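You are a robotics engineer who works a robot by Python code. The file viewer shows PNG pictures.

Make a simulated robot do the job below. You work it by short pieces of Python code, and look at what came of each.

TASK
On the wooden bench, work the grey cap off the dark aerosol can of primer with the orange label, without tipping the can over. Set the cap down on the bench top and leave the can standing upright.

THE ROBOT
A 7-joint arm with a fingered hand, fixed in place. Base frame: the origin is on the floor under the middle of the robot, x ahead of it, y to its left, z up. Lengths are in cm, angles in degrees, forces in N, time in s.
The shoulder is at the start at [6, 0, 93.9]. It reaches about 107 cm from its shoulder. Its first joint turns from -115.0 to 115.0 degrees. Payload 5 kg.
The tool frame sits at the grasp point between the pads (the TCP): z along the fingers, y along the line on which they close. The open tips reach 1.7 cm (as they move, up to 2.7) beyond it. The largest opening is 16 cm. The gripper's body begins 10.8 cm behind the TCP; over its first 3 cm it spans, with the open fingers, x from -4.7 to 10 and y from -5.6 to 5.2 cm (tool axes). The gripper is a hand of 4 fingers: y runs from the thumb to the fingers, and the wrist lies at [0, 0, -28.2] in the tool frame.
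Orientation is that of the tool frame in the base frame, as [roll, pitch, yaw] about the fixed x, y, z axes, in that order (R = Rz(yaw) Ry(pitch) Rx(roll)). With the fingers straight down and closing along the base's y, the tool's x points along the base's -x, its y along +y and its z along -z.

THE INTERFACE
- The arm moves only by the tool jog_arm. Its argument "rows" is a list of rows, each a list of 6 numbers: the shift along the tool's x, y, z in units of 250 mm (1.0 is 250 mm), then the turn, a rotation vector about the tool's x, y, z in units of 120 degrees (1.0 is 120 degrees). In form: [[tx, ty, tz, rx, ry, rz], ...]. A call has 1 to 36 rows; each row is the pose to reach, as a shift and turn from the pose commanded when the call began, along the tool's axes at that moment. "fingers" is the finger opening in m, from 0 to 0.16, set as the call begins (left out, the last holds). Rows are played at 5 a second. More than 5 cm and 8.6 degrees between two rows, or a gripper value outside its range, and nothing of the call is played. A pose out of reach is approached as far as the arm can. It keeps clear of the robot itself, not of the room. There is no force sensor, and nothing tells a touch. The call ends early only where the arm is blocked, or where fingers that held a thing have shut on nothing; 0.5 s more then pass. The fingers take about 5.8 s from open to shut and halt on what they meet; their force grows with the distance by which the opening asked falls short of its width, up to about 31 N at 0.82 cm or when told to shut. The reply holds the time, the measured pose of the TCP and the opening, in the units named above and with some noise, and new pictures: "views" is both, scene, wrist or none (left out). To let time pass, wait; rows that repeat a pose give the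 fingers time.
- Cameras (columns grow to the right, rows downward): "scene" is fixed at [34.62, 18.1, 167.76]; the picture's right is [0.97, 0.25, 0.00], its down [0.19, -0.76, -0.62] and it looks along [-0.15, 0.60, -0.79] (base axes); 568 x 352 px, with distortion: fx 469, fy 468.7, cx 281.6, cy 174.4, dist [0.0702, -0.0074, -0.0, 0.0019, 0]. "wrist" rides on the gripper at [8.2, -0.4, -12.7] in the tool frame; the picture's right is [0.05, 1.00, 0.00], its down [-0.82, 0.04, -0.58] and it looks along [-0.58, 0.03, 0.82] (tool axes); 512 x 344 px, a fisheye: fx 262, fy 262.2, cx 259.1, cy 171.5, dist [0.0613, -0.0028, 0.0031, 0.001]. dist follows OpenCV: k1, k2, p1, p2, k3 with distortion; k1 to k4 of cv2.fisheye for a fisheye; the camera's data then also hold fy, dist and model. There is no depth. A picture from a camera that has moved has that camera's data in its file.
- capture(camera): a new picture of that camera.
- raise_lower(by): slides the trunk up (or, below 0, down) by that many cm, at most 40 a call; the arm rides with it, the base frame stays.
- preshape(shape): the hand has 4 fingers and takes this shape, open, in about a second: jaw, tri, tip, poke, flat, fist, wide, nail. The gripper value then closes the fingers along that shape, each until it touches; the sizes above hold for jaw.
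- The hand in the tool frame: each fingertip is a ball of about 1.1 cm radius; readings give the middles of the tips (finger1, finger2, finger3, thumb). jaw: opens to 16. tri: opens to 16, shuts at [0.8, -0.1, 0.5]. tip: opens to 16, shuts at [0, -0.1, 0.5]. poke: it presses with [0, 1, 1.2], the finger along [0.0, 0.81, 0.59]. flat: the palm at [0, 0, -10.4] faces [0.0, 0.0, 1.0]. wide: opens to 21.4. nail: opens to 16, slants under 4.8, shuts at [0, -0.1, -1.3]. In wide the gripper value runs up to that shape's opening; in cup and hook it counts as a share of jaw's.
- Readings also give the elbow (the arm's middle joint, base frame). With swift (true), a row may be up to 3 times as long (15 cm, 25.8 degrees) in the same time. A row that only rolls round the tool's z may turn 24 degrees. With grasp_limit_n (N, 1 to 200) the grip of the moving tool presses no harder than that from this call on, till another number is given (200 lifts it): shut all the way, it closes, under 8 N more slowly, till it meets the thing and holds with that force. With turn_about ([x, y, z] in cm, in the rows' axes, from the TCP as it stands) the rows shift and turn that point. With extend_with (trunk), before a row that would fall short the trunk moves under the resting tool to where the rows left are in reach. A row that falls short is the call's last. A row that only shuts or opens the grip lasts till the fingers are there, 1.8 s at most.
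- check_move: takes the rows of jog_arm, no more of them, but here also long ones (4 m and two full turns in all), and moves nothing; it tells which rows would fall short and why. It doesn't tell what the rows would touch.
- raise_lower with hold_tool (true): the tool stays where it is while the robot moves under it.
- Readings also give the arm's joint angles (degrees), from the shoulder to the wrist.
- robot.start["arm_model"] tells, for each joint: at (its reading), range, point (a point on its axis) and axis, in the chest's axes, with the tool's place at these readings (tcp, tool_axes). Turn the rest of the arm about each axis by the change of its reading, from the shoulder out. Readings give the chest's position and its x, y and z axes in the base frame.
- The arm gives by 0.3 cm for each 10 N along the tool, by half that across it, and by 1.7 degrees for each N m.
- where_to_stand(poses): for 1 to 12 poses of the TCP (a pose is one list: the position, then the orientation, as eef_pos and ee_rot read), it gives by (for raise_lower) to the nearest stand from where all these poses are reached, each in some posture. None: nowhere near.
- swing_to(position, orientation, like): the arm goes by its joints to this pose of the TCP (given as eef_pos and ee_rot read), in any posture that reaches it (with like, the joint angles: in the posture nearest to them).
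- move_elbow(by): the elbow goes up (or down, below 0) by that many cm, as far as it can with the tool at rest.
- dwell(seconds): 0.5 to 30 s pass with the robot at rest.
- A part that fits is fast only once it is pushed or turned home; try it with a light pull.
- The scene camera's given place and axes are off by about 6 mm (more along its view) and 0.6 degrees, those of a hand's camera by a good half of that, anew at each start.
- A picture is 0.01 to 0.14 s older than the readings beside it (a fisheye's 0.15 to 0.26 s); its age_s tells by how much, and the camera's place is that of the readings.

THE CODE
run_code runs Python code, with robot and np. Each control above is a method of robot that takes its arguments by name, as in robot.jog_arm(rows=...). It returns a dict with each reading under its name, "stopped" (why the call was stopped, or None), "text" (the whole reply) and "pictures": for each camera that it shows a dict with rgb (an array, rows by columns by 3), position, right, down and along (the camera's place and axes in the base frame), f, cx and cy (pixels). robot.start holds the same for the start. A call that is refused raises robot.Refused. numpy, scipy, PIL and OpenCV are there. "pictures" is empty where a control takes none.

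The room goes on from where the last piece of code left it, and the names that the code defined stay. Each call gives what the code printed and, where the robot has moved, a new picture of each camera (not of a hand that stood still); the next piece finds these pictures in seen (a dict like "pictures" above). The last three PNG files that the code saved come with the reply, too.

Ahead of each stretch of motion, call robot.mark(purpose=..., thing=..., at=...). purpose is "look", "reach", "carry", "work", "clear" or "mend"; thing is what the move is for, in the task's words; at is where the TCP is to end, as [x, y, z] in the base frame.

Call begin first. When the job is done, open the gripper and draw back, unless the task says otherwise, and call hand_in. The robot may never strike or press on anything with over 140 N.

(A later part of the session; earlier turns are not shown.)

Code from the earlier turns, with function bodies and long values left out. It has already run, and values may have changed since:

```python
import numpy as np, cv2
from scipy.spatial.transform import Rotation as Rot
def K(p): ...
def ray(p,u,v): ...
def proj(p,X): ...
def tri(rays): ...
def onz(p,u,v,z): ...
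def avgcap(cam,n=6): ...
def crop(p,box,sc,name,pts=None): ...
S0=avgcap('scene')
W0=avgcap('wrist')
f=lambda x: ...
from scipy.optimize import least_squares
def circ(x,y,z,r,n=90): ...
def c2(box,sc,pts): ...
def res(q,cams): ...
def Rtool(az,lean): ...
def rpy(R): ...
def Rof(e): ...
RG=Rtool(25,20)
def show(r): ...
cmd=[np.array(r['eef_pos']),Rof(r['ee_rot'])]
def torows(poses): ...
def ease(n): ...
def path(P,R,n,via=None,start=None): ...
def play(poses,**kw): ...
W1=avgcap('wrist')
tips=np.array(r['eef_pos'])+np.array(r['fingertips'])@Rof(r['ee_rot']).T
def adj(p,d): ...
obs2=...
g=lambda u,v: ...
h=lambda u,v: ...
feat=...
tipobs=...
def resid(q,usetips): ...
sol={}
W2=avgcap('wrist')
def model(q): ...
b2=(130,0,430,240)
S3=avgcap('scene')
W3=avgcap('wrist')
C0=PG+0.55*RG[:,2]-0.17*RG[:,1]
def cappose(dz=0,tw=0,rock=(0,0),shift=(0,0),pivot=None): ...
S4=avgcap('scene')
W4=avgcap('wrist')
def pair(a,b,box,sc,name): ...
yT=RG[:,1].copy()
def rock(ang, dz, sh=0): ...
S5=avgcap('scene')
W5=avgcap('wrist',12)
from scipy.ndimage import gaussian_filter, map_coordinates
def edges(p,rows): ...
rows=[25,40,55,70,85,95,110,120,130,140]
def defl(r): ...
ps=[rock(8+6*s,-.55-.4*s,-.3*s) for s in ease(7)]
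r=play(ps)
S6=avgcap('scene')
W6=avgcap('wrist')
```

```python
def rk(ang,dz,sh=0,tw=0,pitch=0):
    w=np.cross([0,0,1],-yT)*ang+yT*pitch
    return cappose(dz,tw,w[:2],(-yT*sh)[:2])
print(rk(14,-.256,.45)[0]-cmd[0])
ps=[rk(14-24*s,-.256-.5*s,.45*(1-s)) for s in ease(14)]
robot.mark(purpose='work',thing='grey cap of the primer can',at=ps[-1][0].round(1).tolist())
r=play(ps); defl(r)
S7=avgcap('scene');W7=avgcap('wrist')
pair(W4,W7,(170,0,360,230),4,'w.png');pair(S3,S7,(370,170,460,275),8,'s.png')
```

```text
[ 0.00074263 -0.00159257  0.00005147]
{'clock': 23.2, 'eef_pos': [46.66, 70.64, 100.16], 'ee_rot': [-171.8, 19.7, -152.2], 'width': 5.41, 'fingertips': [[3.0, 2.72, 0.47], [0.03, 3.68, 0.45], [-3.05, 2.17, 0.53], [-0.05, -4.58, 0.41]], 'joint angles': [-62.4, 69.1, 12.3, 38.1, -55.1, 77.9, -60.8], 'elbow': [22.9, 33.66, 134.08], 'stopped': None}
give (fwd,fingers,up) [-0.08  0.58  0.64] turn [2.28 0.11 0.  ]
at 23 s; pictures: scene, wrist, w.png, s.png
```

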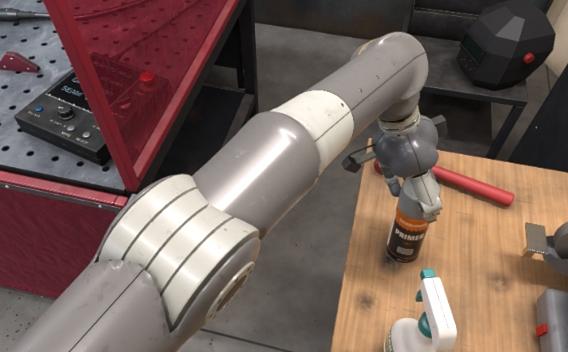

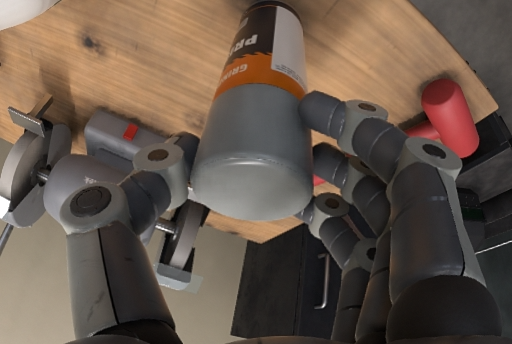

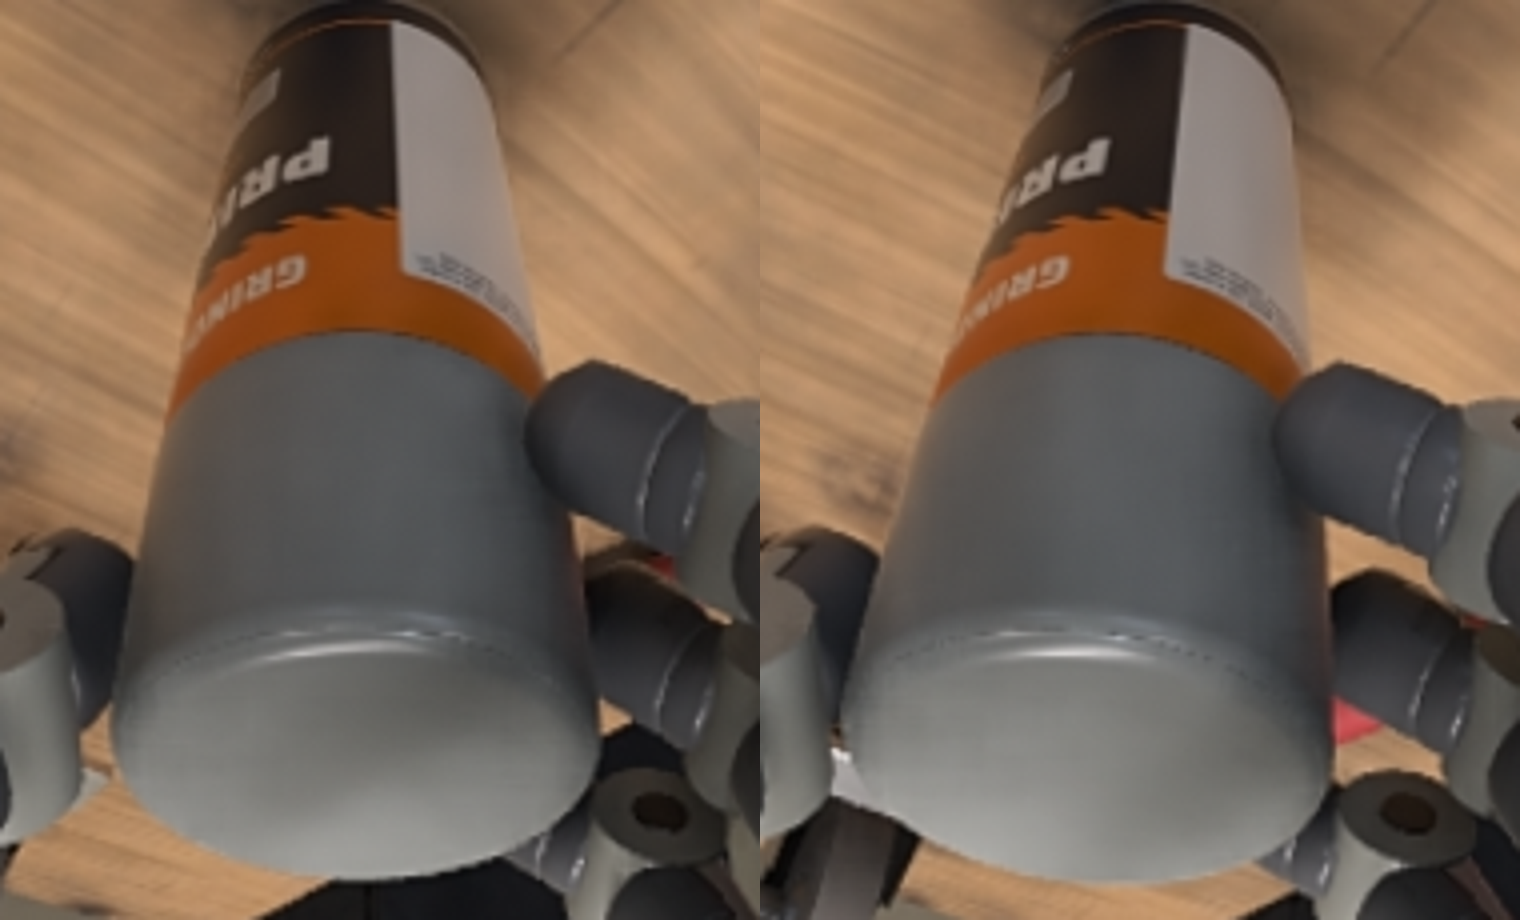

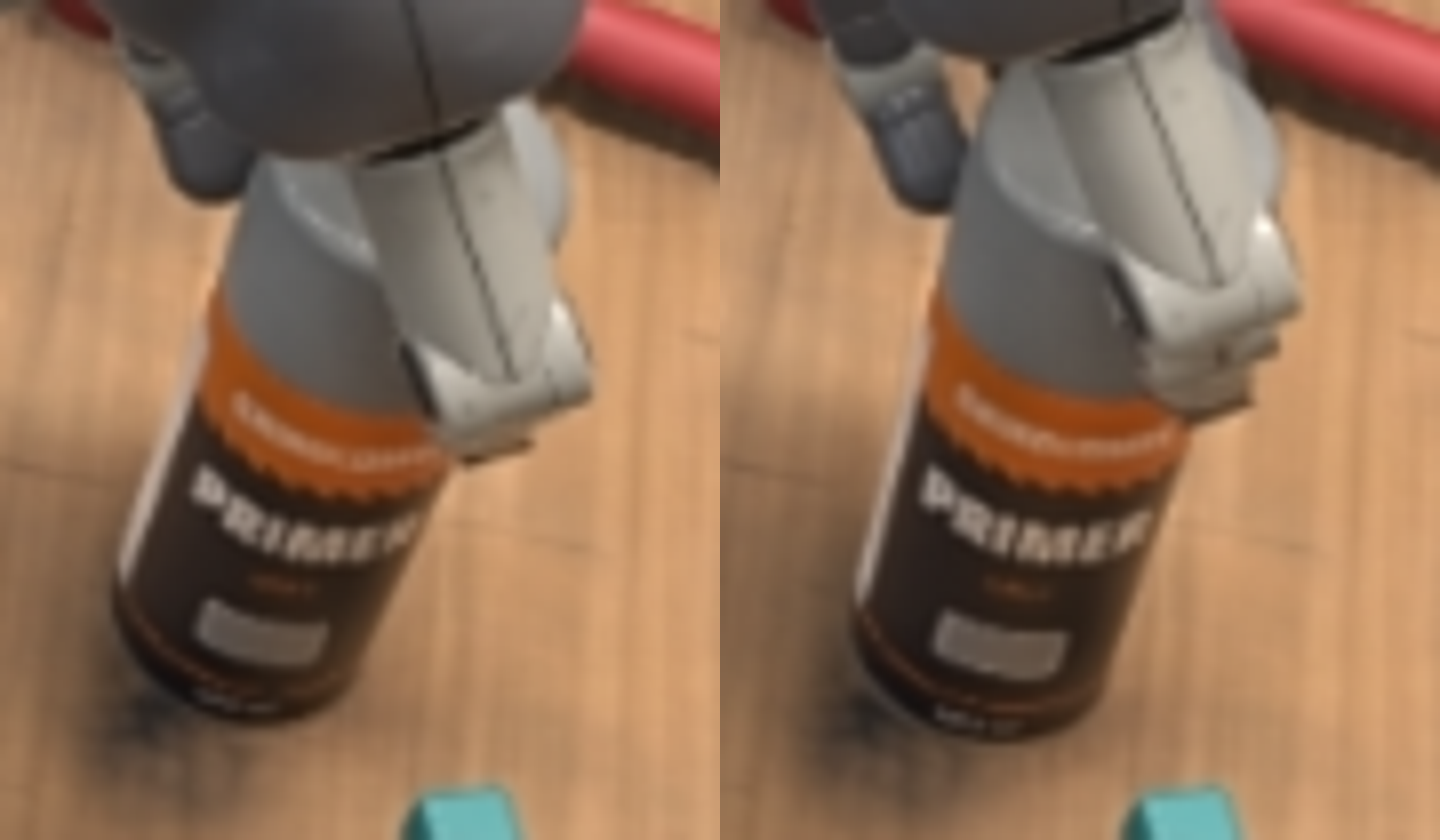

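```python
ps=[rk(-10+10.5*s,-.756) for s in ease(6)]+[rk(.5,-.756,0,16*s) for s in ease(8)]
robot.mark(purpose='work',thing='grey cap of the primer can',at=ps[-1][0].round(1).tolist())
r=play(ps); defl(r)
S8=avgcap('scene');W8=avgcap('wrist')
pair(W4,W8,(170,0,360,230),4,'w.png');pair(S3,S8,(370,170,460,275),8,'s.png')
```

```text
{'clock': 26.3, 'eef_pos': [46.73, 70.09, 100.14], 'ee_rot': [179.8, 20.0, -139.1], 'width': 5.34, 'fingertips': [[2.98, 2.77, 0.48], [-0.02, 3.82, 0.53], [-3.0, 2.45, 0.52], [-0.07, -4.54, 0.36]], 'joint angles': [-51.5, 60.3, 22.2, 57.9, -49.7, 56.8, -66.6], 'elbow': [26.63, 28.77, 139.71], 'stopped': None}
give (fwd,fingers,up) [-0.21  0.21  0.58] turn [-0.32  0.05 -0.03]
at 26 s; pictures: scene, wrist, w.png, s.png
```

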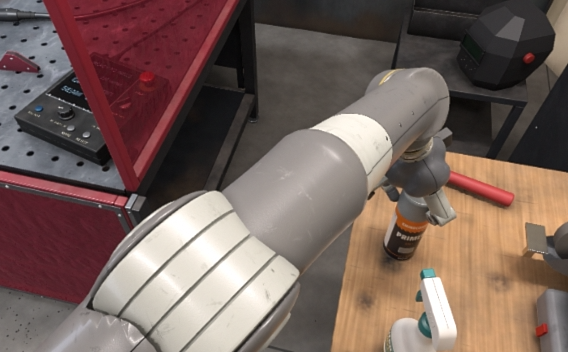

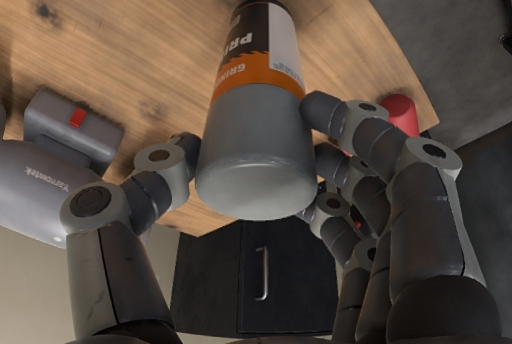

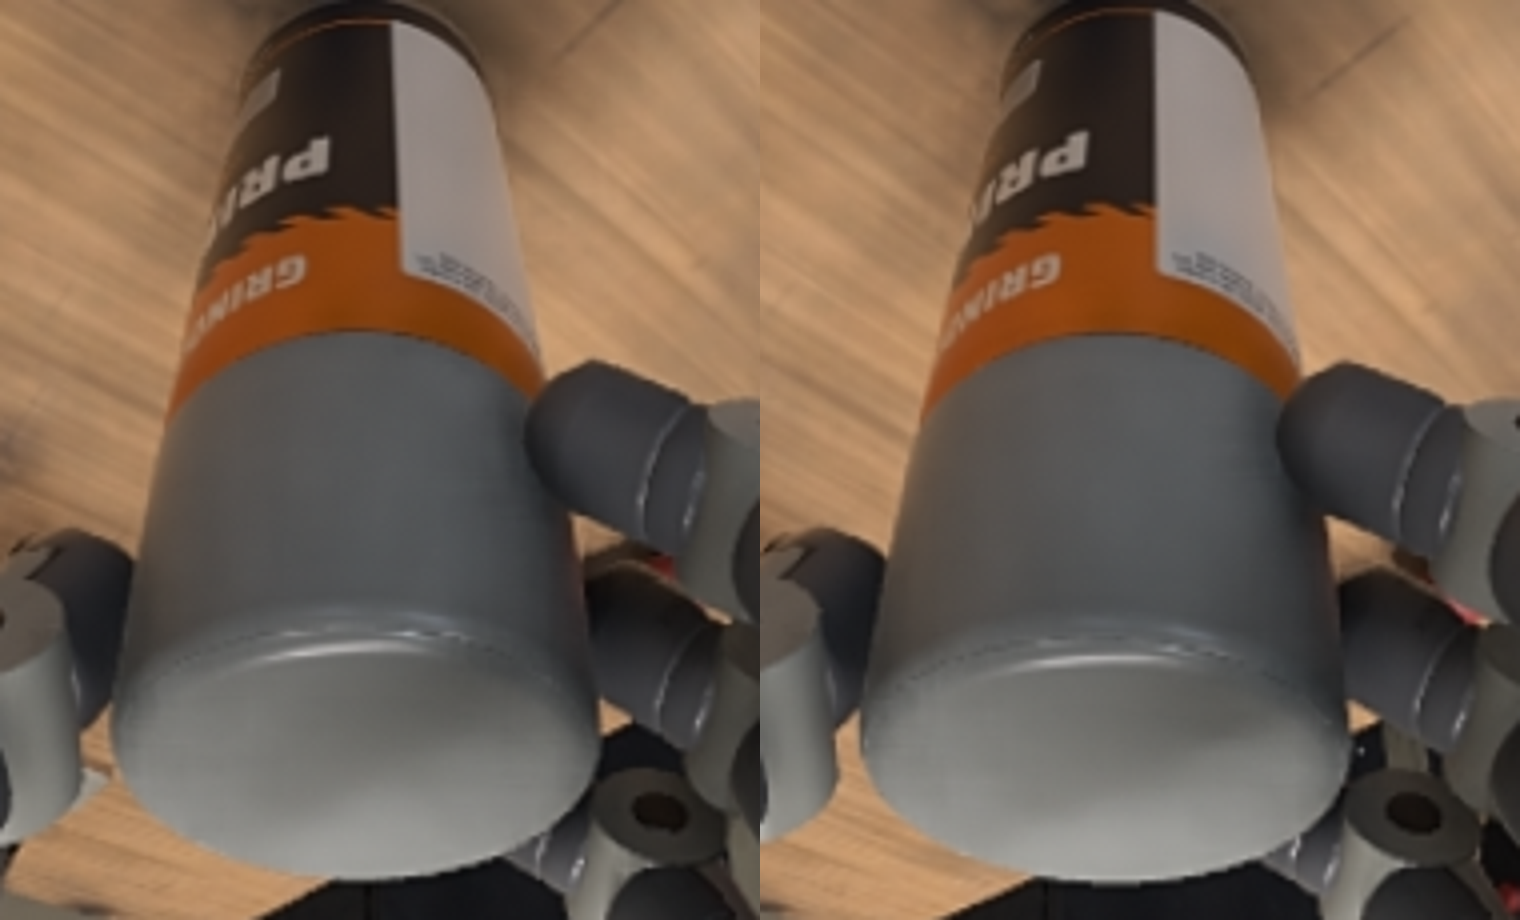

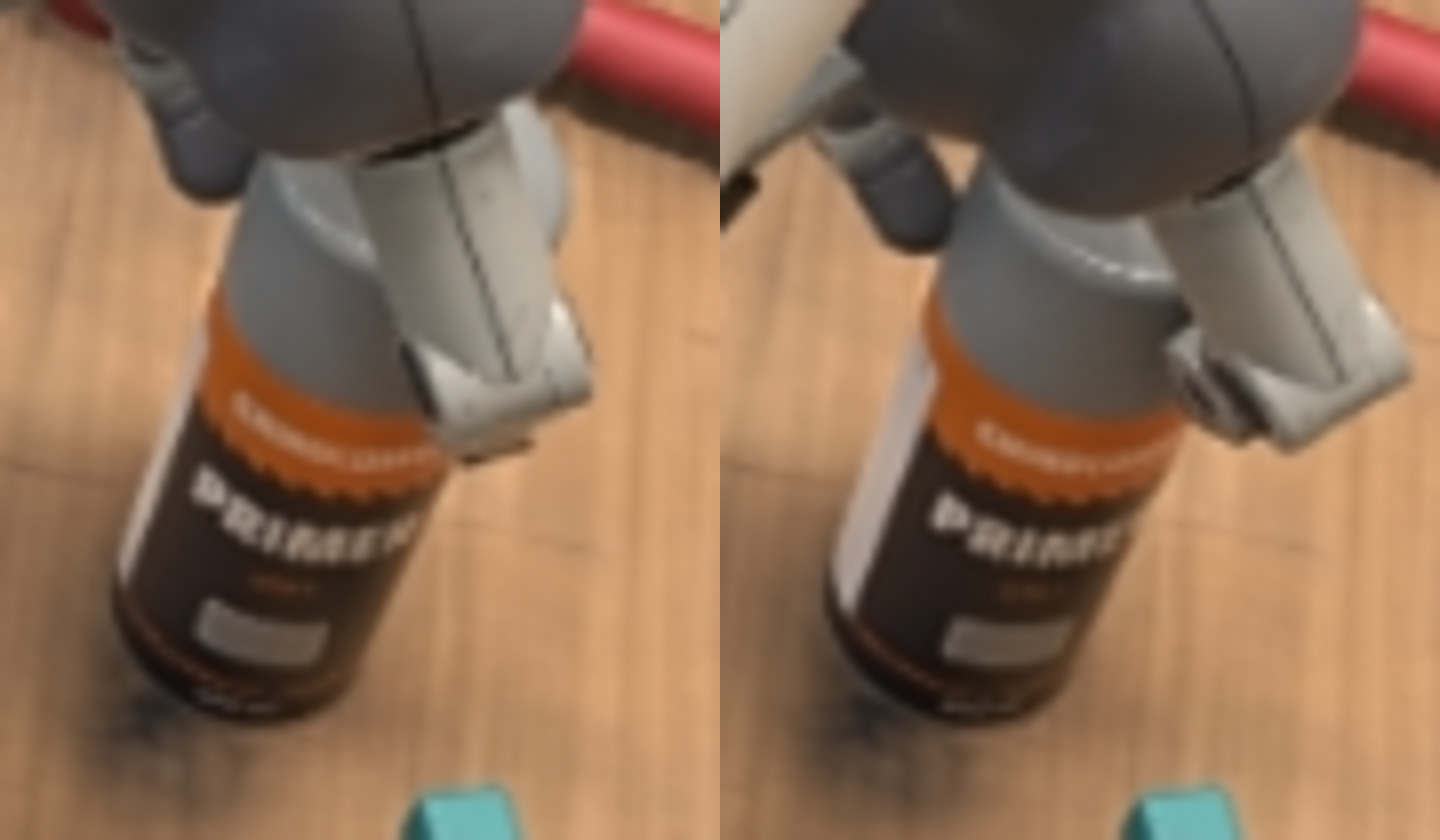

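```python
ps=[rk(.5*(1-s),-.756*(1-s),0,16*(1-s)) for s in ease(5)]
n=16
ps+=[rk(6*np.sin(np.pi/2*i),.45*i/n) for i in range(1,n+1)]+[rk(0,.6),rk(0,.7)]
robot.mark(purpose='work',thing='grey cap of the primer can',at=ps[-1][0].round(1).tolist())
r=play(ps); defl(r)
S9=avgcap('scene');W9=avgcap('wrist')
pair(W4,W9,(170,0,360,230),4,'w.png');pair(S3,S9,(370,170,460,275),8,'s.png')
```

```text
{'clock': 32.1, 'eef_pos': [47.07, 70.18, 101.01], 'ee_rot': [-180.0, 20.1, -154.8], 'width': 5.21, 'fingertips': [[3.02, 2.92, 0.59], [-0.01, 3.75, 0.59], [-3.0, 2.45, 0.52], [-0.03, -4.34, 0.41]], 'joint angles': [-56.1, 61.8, 17.8, 52.4, -51.9, 64.3, -53.0], 'elbow': [25.18, 30.41, 138.71], 'stopped': None}
give (fwd,fingers,up) [ 0.1   0.08 -0.01] turn [ 0.  -0.1  0.2]
at 32 s; pictures: scene, wrist, w.png, s.png
```

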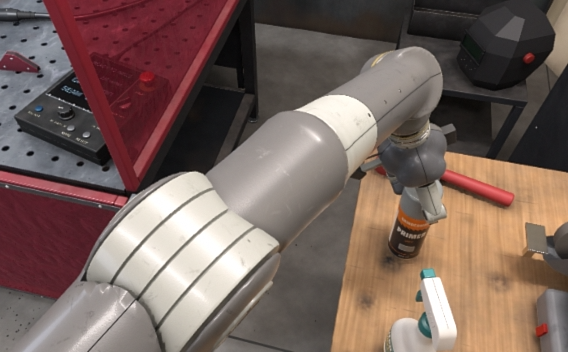

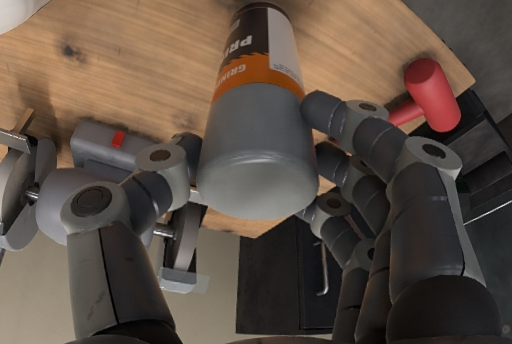

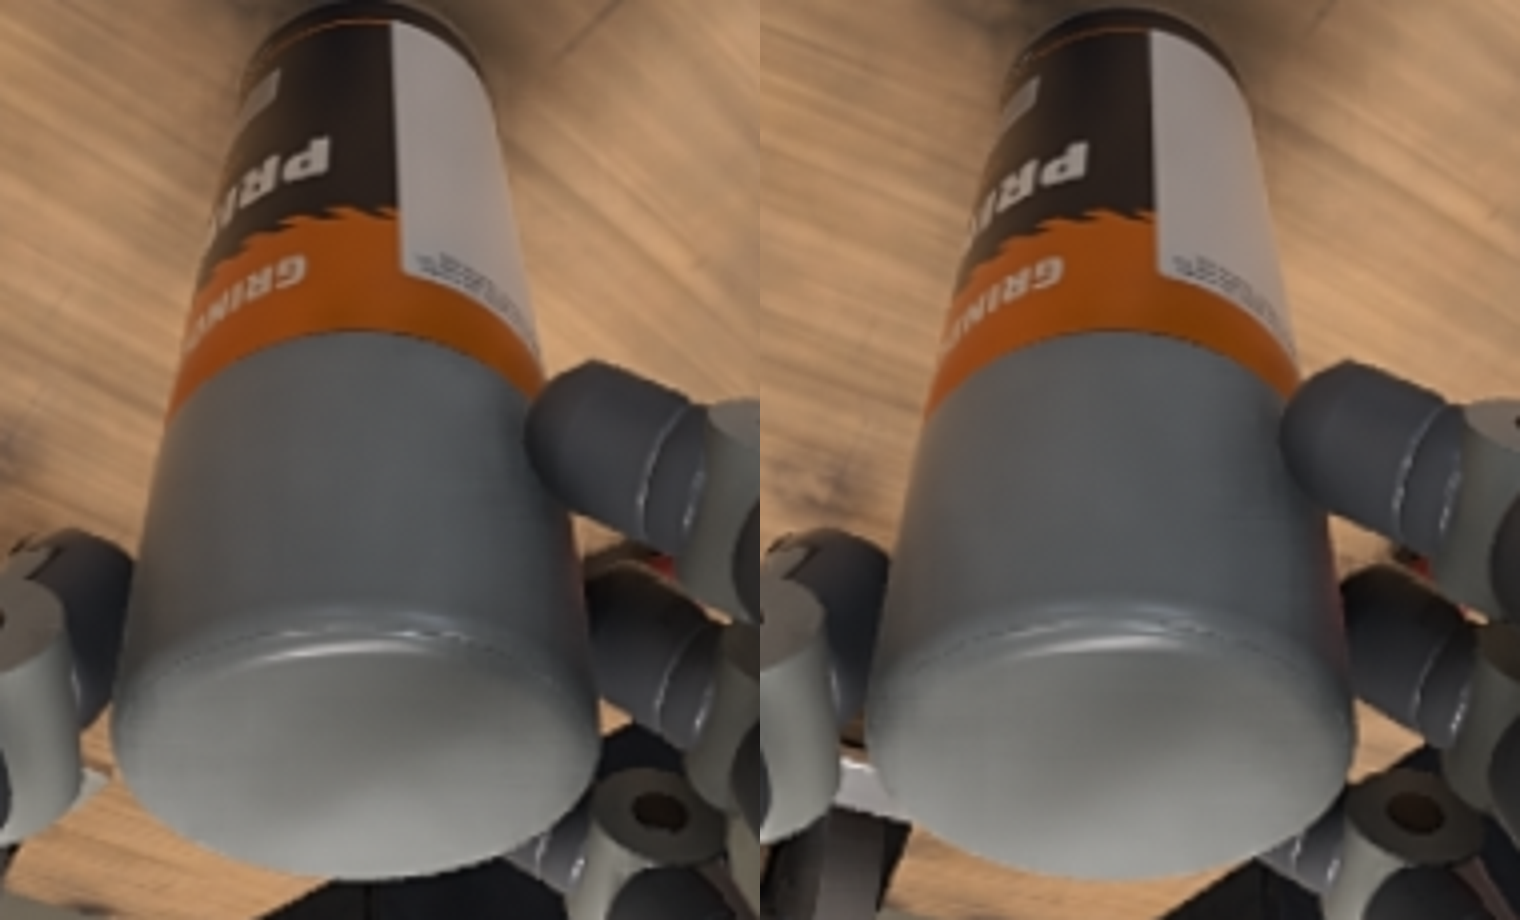

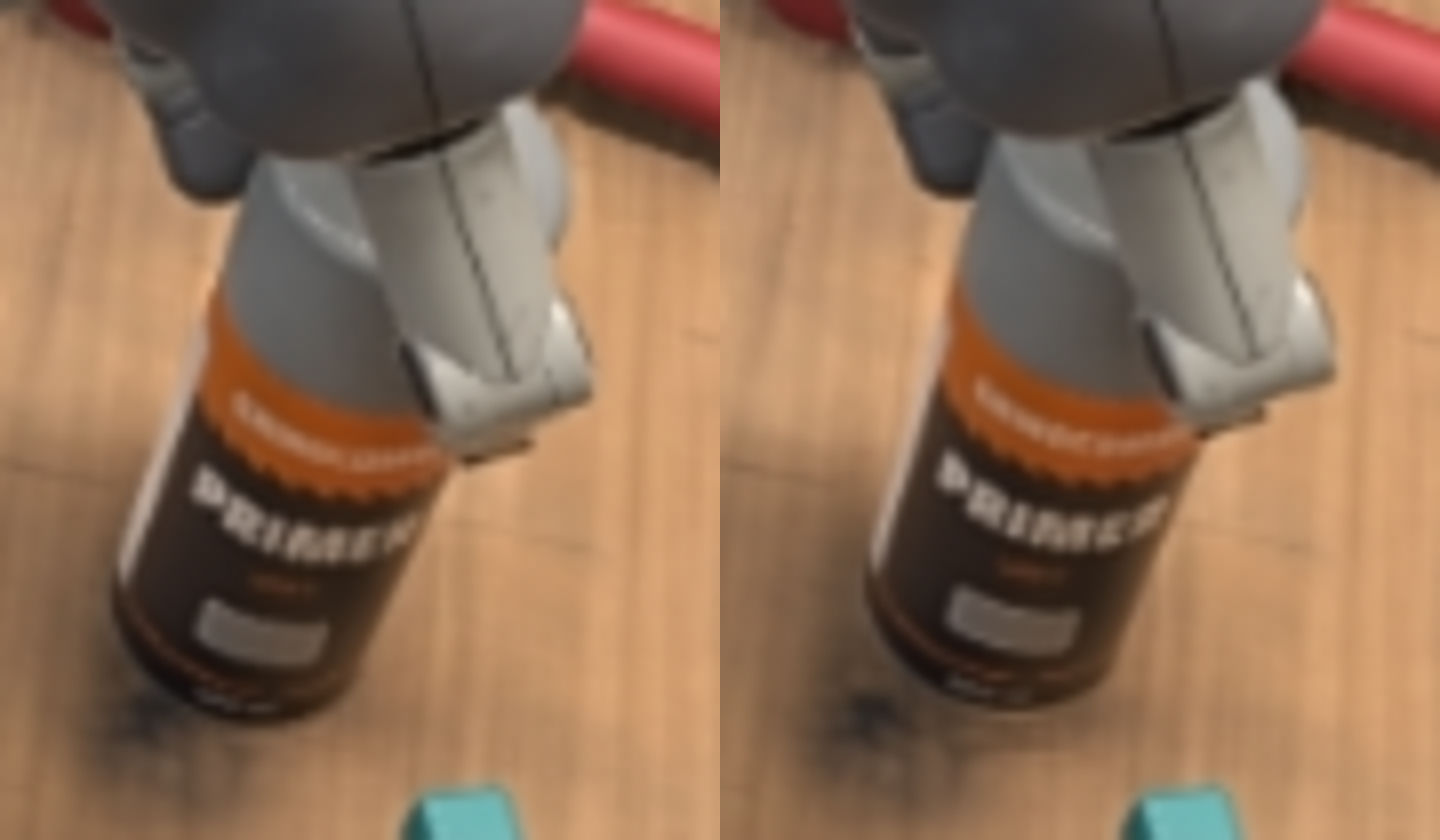

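```python
obs3=obs2+[(W2,'top',c2(b2,5,[(324,925),(345,985),(420,1048),(520,1080),(630,1090),(740,1080),(840,1045),(905,990),(926,930)])),
(W2,'lip',c2(b2,5,[(408,520),(460,470),(540,432),(640,417),(740,435),(820,480),(868,535)]))]
feat3=[(list(a),b,c) for a,b,c in feat]
feat3[7][0].append((W2,c2(b2,5,[(686,340)])[0])); feat3[8][0].append((W2,c2(b2,5,[(683,22)])[0]))
feat3[1][0].append((W2,c2(b2,5,[(262,628)])[0]))
def resid3(q):
    x,y,zt,zl,zb,rc,rb=q[:7]; ds=q[7:13]; dw=q[13:19]; out=[]
    A={id(S0):adj(S0,ds),id(W0):adj(W0,dw),id(W1):adj(W1,dw),id(W2):adj(W2,dw)}
    for p,k,pts in obs3:
        z={'top':zt,'lip':zl,'bot':zb}[k]; a=A[id(p)]
        for u,v in pts:
            X=onz(a,u,v,z); out.append((np.hypot(X[0]-x,X[1]-y)-(rc if k=='top' else rb))*p['f']/np.linalg.norm(X-a['position'])/.8)
    for i,(ob,pl,sg) in enumerate(feat3):
        X=q[19+3*i:22+3*i]
        for p,uv in ob: out+=list((proj(A[id(p)],X)[0]-uv)/sg)
        if pl: out.append((X[2]-zb)/.05)
    for i,pts in tipobs:
        for u,v in c2((100,60),4,pts):
            o,d=ray(A[id(W1)],u,v); out.append((np.linalg.norm(np.cross(tips[i]-o,d))-(q[-2] if i<3 else q[-1]))/.1)
    out+=[(x-47.14)/.12,(y-69.89)/.12,(rb-3.23)/.05,(q[-2]-1.07)/.1,(q[-1]-1.2)/.1]
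    out+=list(ds[:3]/.5)+list(ds[3:]/.45)+list(dw[:3]/.25)+list(dw[3:]/.25)
    return out
rr=least_squares(resid3,np.r_[sol[1],1.07,1.2],loss='soft_l1'); Q=rr.x
print(Q[:7].round(2),Q[7:13].round(2),Q[13:19].round(2),Q[-2:],np.std(rr.fun).round(2),np.sqrt(np.diag(np.linalg.inv(rr.jac.T@rr.jac)))[:7].round(2))
DS,DW=Q[7:13],Q[13:19]
t2=np.array([46.61,70.13,100.15])+np.array([[2.95,5.83,0.6],[-0.07,5.86,0.56],[-2.97,5.71,0.6],[0.0,-6.02,0.37]])@Rof([-179.9,19.9,-155.1]).T
def balls(p,T):
    out=[]
    for i,c in enumerate(T):
        d=c-p['position'];d/=np.linalg.norm(d);a=np.cross(d,[0,0,1.]);a/=np.linalg.norm(a);b=np.cross(d,a)
        out+=[c]+[c+(1.1 if i<3 else 1.25)*(a*np.cos(t)+b*np.sin(t)) for t in np.linspace(0,6.28,40)]
    return np.array(out)
a=adj(W2,DW);crop(W2,b2,5,'w.png',proj(a,np.vstack([model(Q),balls(a,t2)])))
print(Q[19:-2].reshape(-1,3).round(1))
```

```text
[ 47.11  69.96 102.11  96.88  82.27   3.22   3.25] [-0.02  0.28 -1.41 -0.31  0.34  0.27] [-0.3  -0.15 -0.06 -0.07  0.1  -0.15] [0.98540689 1.15606627] 0.67 [0.09 0.08 0.1  0.13 0.18 0.02 0.04]
[[ 37.   98.9  82.3]
 [ 66.   66.7  82.3]
 [ 41.7  56.4  82.3]
 [ 72.   57.8  85. ]
 [ 67.9  75.   92.1]
 [ 67.8  69.1  92.2]
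 [ 41.2  87.9  84.7]
 [ 43.9  68.9  95.4]
 [ 43.8  68.9  84.3]
 [104.7  99.   82.3]]
at 32 s; pictures: w.png
```

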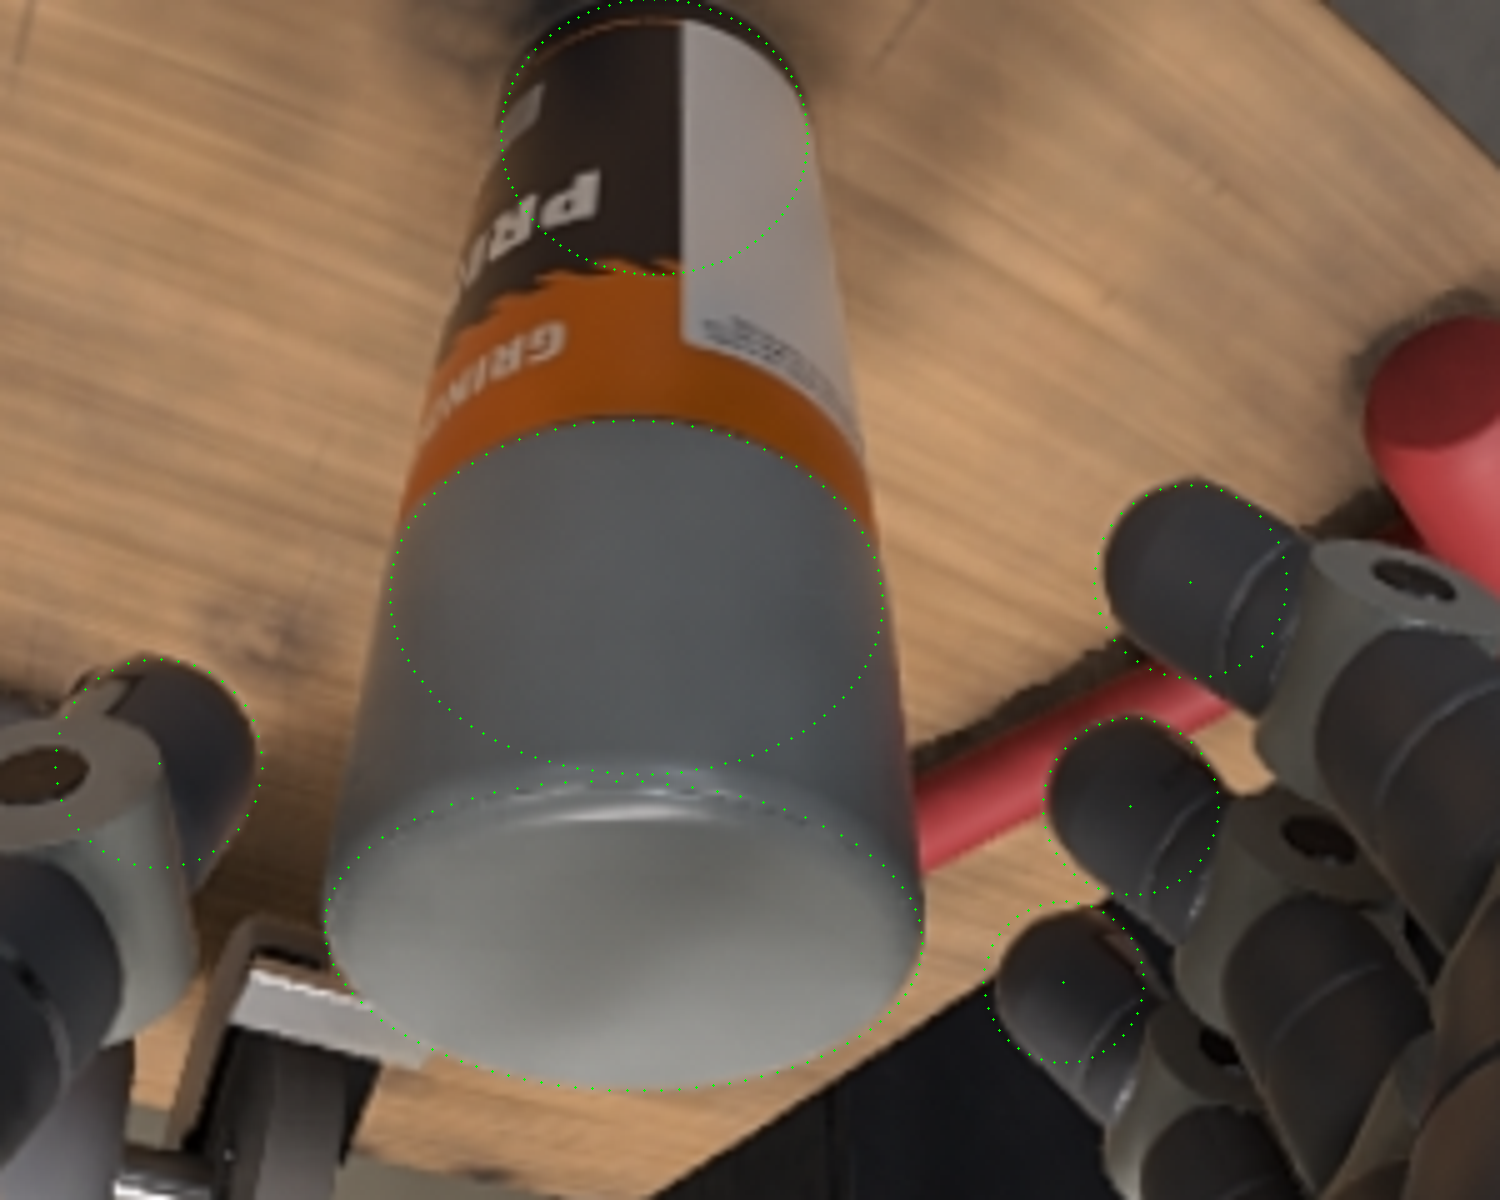

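```python
ZS,ZB,RC=96.88,82.27,3.25; CAN0=np.array([Q[0],Q[1],ZS])
th,hh=np.meshgrid(np.radians(np.arange(0,360,2.)),np.arange(-14.2,-.5,.15)); th=th.ravel();hh=hh.ravel()
NL=np.stack([np.cos(th),np.sin(th),0*th],1); PL=NL*RC+np.outer(hh,[0,0,1])
def samp(p,uv,sg):
    key=('g',sg)
    if key not in p: p[key]=gaussian_filter(p['rgb'].astype(float),(sg,sg,0))
    return np.stack([map_coordinates(p[key][...,c],[uv[:,1],uv[:,0]],order=1,mode='nearest') for c in range(3)],1)
def facing(p,X,N):
    d=p['position']-X; d/=np.linalg.norm(d,axis=1)[:,None]; dh=d[:,:2]/np.linalg.norm(d[:,:2],axis=1)[:,None]; return (dh*N[:,:2]).sum(1)
refS,refW=adj(S0,DS),adj(W2,DW)
def canpose(S,W,q0=np.zeros(6)):
    prs=[(a,adj(b,d)) for a,b,d in ((refS,S,DS),(refW,W,DW)) if b is not None]; q=np.array(q0,float)
    def T(q):
        M=(Rot.from_rotvec([q[3],q[4],0],degrees=True)*Rot.from_euler('z',q[5],degrees=True)).as_matrix(); return CAN0+q[:3]+PL@M.T,NL@M.T,M
    for sg in (2.5,1.2,.7):
        X,N,_=T(q); ms=[(facing(a,CAN0+PL,NL)>.5)&(facing(b,X,N)>.5)&(proj(b,X)[:,1]>2) for a,b in prs]
        refs=[samp(a,proj(a,CAN0+PL[m]),sg) for (a,b),m in zip(prs,ms)]
        def e(q):
            X=T(q)[0]; o=[]
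            for (a,b),m,t in zip(prs,ms,refs):
                v=samp(b,proj(b,X[m]),sg); o.append(((v-v.mean(0))/v.std()-(t-t.mean(0))/t.std()).ravel())
            return np.concatenate(o)
        rr=least_squares(lambda z:e(z-100),q+100,loss='soft_l1',f_scale=.2,diff_step=2e-4,max_nfev=30); q=rr.x-100
    M=T(q)[2]; print('seam',(CAN0+q[:3]).round(2),'foot',(CAN0+q[:3]-(ZS-ZB)*M[:,2]).round(2),'tilt',q[3:5].round(1),'yaw',q[5].round(1),'rms',np.std(rr.fun).round(2)); return q
for S,W,q in ((S3,W3,[0]*6),(S4,W4,[0,0,.7,0,0,10]),(S5,W5,[.2,-.4,.1,3,1,0]),(S6,W6,[.1,-.2,.3,6,3,0]),(S7,W7,[-.2,.4,0,-3,-1,0]),(S8,W8,[0,0,0,0,0,16]),(S9,W9,[0,0,.7,0,0,0])):
    q9=canpose(S,W,q)
```

```text
seam [47.17 69.96 96.89] foot [47.09 69.96 82.28] tilt [0.  0.3] yaw -0.7 rms 0.13
seam [47.28 69.65 98.26] foot [47.59 69.76 83.65] tilt [ 0.4 -1.2] yaw 8.1 rms 0.2
seam [47.4  69.56 96.93] foot [47.17 70.36 82.34] tilt [3.2 0.9] yaw -1.7 rms 0.19
seam [47.38 69.57 97.21] foot [46.82 71.36 82.72] tilt [7.  2.2] yaw -3.2 rms 0.29
seam [46.97 69.85 97.42] foot [47.59 69.06 82.85] tilt [-3.1 -2.5] yaw 0.2 rms 0.15
seam [47.07 69.72 97.13] foot [46.94 69.83 82.52] tilt [0.5 0.5] yaw 14.2 rms 0.24
seam [47.4  69.86 97.76] foot [47.8  70.03 83.16] tilt [ 0.7 -1.6] yaw -1.0 rms 0.14
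at 32 s; pictures: none, as the robot has not moved
```

```python
pd=cappose(-.05,0,(-.7,1.6),(-.5,-.86))
robot.mark(purpose='carry',thing='primer can',at=pd[0].round(1).tolist())
r=play(path(*pd,4))
CAN=np.array([46.7,68.95])
R0=Rtool(-30,0); yS=R0[:,1].copy(); wS=np.cross([0,0,1],-yS)
def split(ang,dz=0,sh=0,sx=0):
    # ang: lean toward the thumb; the tool point (0,.3,.5) lies on the can's axis just over the seam
    R=Rot.from_rotvec(wS*ang,degrees=True).as_matrix()@R0
    return (np.array([*CAN,ZS+.2+dz])-yS*sh+R0[:,0]*sx-R@np.array([0,.3,.5]),R)
robot.mark(purpose='reach',thing='primer can and its grey cap',at=split(12)[0].round(1).tolist())
r=play([pd],fingers=0.088)
ps=path(*split(12),16)
print(robot.check_move(rows=torows(ps+[split(20),split(30)]))['text'])
S10=avgcap('scene');W10=avgcap('wrist'); q10=canpose(S10,W10,[-.4,-1,0,0,0,0])
```

```text
{'clock': 33.4, 'eef_pos': [46.56, 69.32, 100.24], 'ee_rot': [179.7, 18.1, -154.8], 'width': 5.2, 'fingertips': [[3.02, 2.92, 0.59], [0.01, 3.89, 0.59], [-3.0, 2.45, 0.52], [-0.03, -4.34, 0.41]], 'joint angles': [-55.1, 61.6, 18.6, 53.7, -50.9, 64.5, -53.7], 'elbow': [25.75, 29.82, 138.81], 'stopped': None}
{'clock': 35.3, 'eef_pos': [46.48, 69.32, 100.33], 'ee_rot': [179.7, 18.2, -154.8], 'width': 8.81, 'fingertips': [[2.99, 5.37, 0.62], [-0.01, 5.38, 0.57], [-2.99, 5.45, 0.6], [-0.05, -5.73, 0.41]], 'joint angles': [-55.2, 61.6, 18.6, 53.8, -50.9, 64.4, -53.5], 'elbow': [25.51, 30.14, 138.92], 'stopped': None}
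every row is in reach
fingertips at the last pose, as now bent (base frame): [[46.3, 74.4, 99.5], [48.9, 72.9, 99.5], [51.5, 71.4, 99.5], [44.1, 64.5, 94.1]]
seam [46.72 69.06 96.78] foot [46.65 69.03 82.17] tilt [-0.1  0.3] yaw -0.3 rms 0.13
at 35 s; pictures: scene, wrist
```

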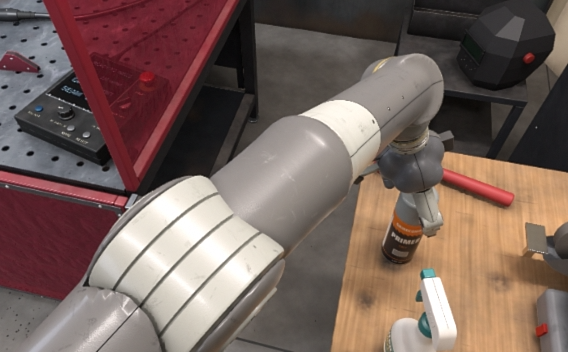

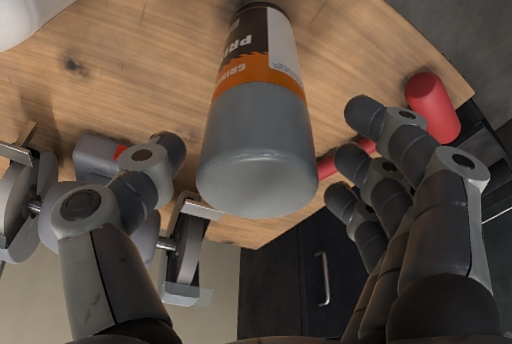

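```python
CAN=np.array([46.7,69.0])
r=play(path(*split(12),14))
def tipsw(r): return np.array(r['eef_pos'])+np.array(r['fingertips'])@Rof(r['ee_rot']).T
def state(r,q):
    T=tipsw(r)-CAN0-q[:3]; ax=Rot.from_rotvec([q[3],q[4],0],degrees=True).apply([0,0,1]); hgt=T@ax
    print('tips over seam',hgt.round(2),'radial',np.linalg.norm(T-np.outer(hgt,ax),axis=1).round(2))
    dp=np.array(r['eef_pos'])-cmd[0]; dr=Rot.from_matrix(Rof(r['ee_rot'])@cmd[1].T).as_rotvec(degrees=True)
    B=np.stack([wS,yS,[0,0,1]]); print('give',(B@dp).round(2),'turn',(B@dr).round(2))
S11=avgcap('scene');W11=avgcap('wrist'); q11=canpose(S11,W11,q10); state(r,q11)
a=adj(W11,DW);crop(W11,(110,0,430,300),4,'w.png',proj(a,np.vstack([circ(*CAN,ZS,RC),balls(a,tipsw(r))])))
crop(S11,(340,130,480,300),6,'s.png')
```

```text
{'clock': 38.4, 'eef_pos': [46.51, 68.72, 97.43], 'ee_rot': [167.8, 0.1, 150.1], 'width': 8.81, 'fingertips': [[2.99, 5.37, 0.62], [-0.01, 5.38, 0.57], [-2.99, 5.45, 0.6], [-0.05, -5.73, 0.41]], 'joint angles': [-52.1, 64.2, 17.0, 51.2, -35.8, 63.6, -9.9], 'elbow': [27.37, 29.65, 137.33], 'stopped': None}
seam [46.73 69.26 96.35] foot [46.49 69.34 81.75] tilt [0.3 0.9] yaw 6.3 rms 0.54
tips over seam [ 1.57  1.68  1.72 -0.56] radial [5.62 4.79 5.74 6.09]
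give [-0.02  0.06 -0.08] turn [ 0.2 -0.1  0.1]
at 38 s; pictures: scene, wrist, w.png, s.png
```

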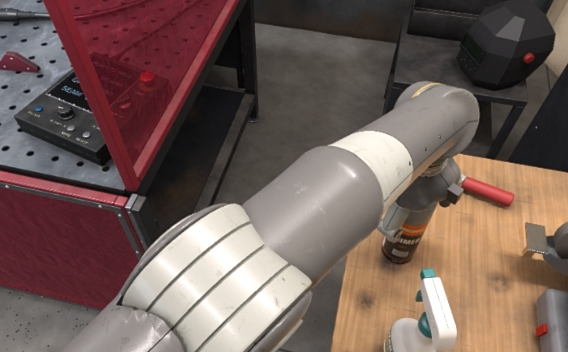

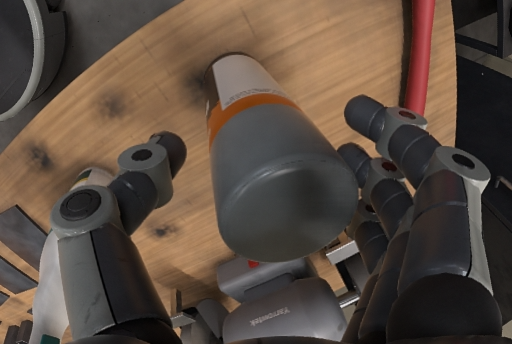

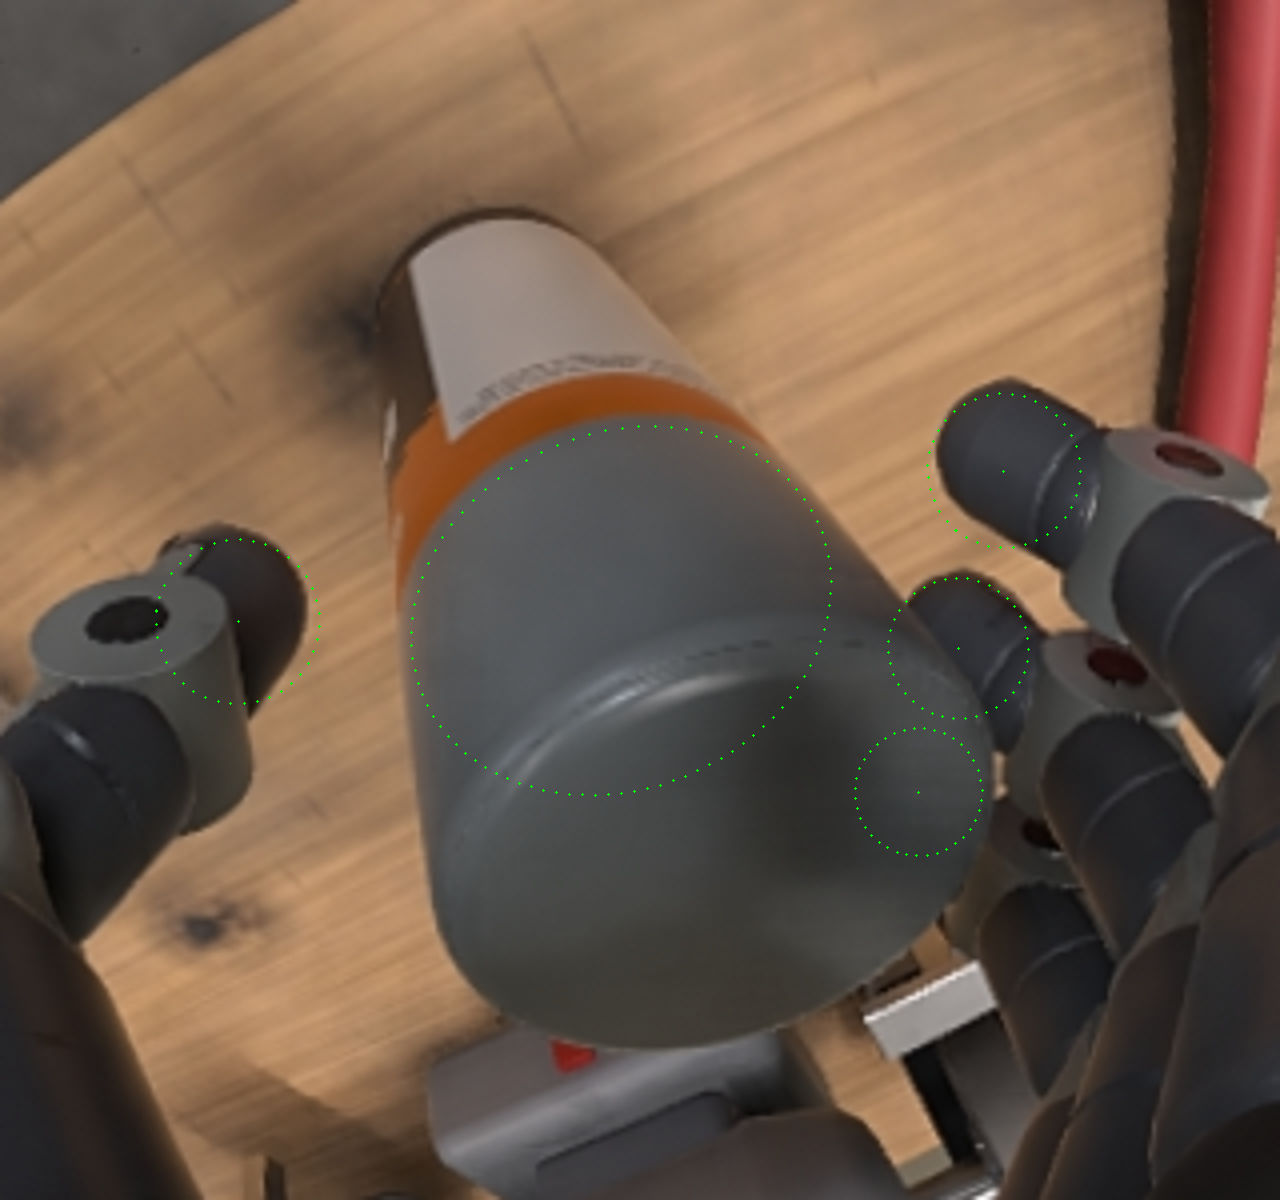

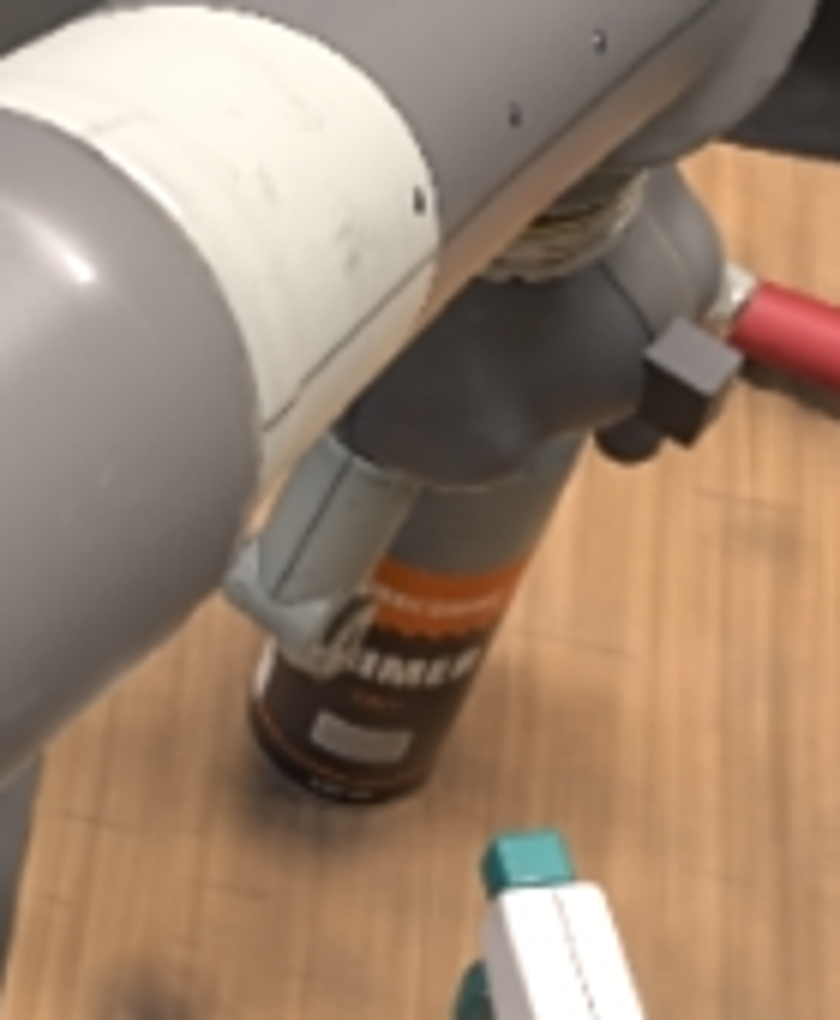

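```python
r=play([split(12)],fingers=0.038)
qn=np.r_[CAN-CAN0[:2],0,0,0,0]; state(r,qn)
S12=avgcap('scene');W12=avgcap('wrist')
pair(W11,W12,(160,30,390,280),3,'w.png');pair(S11,S12,(370,170,460,275),8,'s.png')
```

```text
{'clock': 40.5, 'eef_pos': [46.44, 68.77, 97.41], 'ee_rot': [167.8, 0.2, 150.2], 'width': 5.21, 'fingertips': [[3.0, 3.15, 0.59], [0.01, 4.37, 0.73], [-2.96, 3.12, 0.63], [-0.01, -3.93, 0.38]], 'joint angles': [-52.2, 64.4, 17.0, 51.0, -35.8, 63.8, -10.0], 'elbow': [27.34, 29.64, 137.45], 'stopped': None}
tips over seam [ 0.61  0.74  0.58 -0.67] radial [4.24 4.1  4.03 4.09]
give [-0.11  0.07 -0.1 ] turn [ 0.2 -0.2  0.2]
at 41 s; pictures: scene, wrist, w.png, s.png
```

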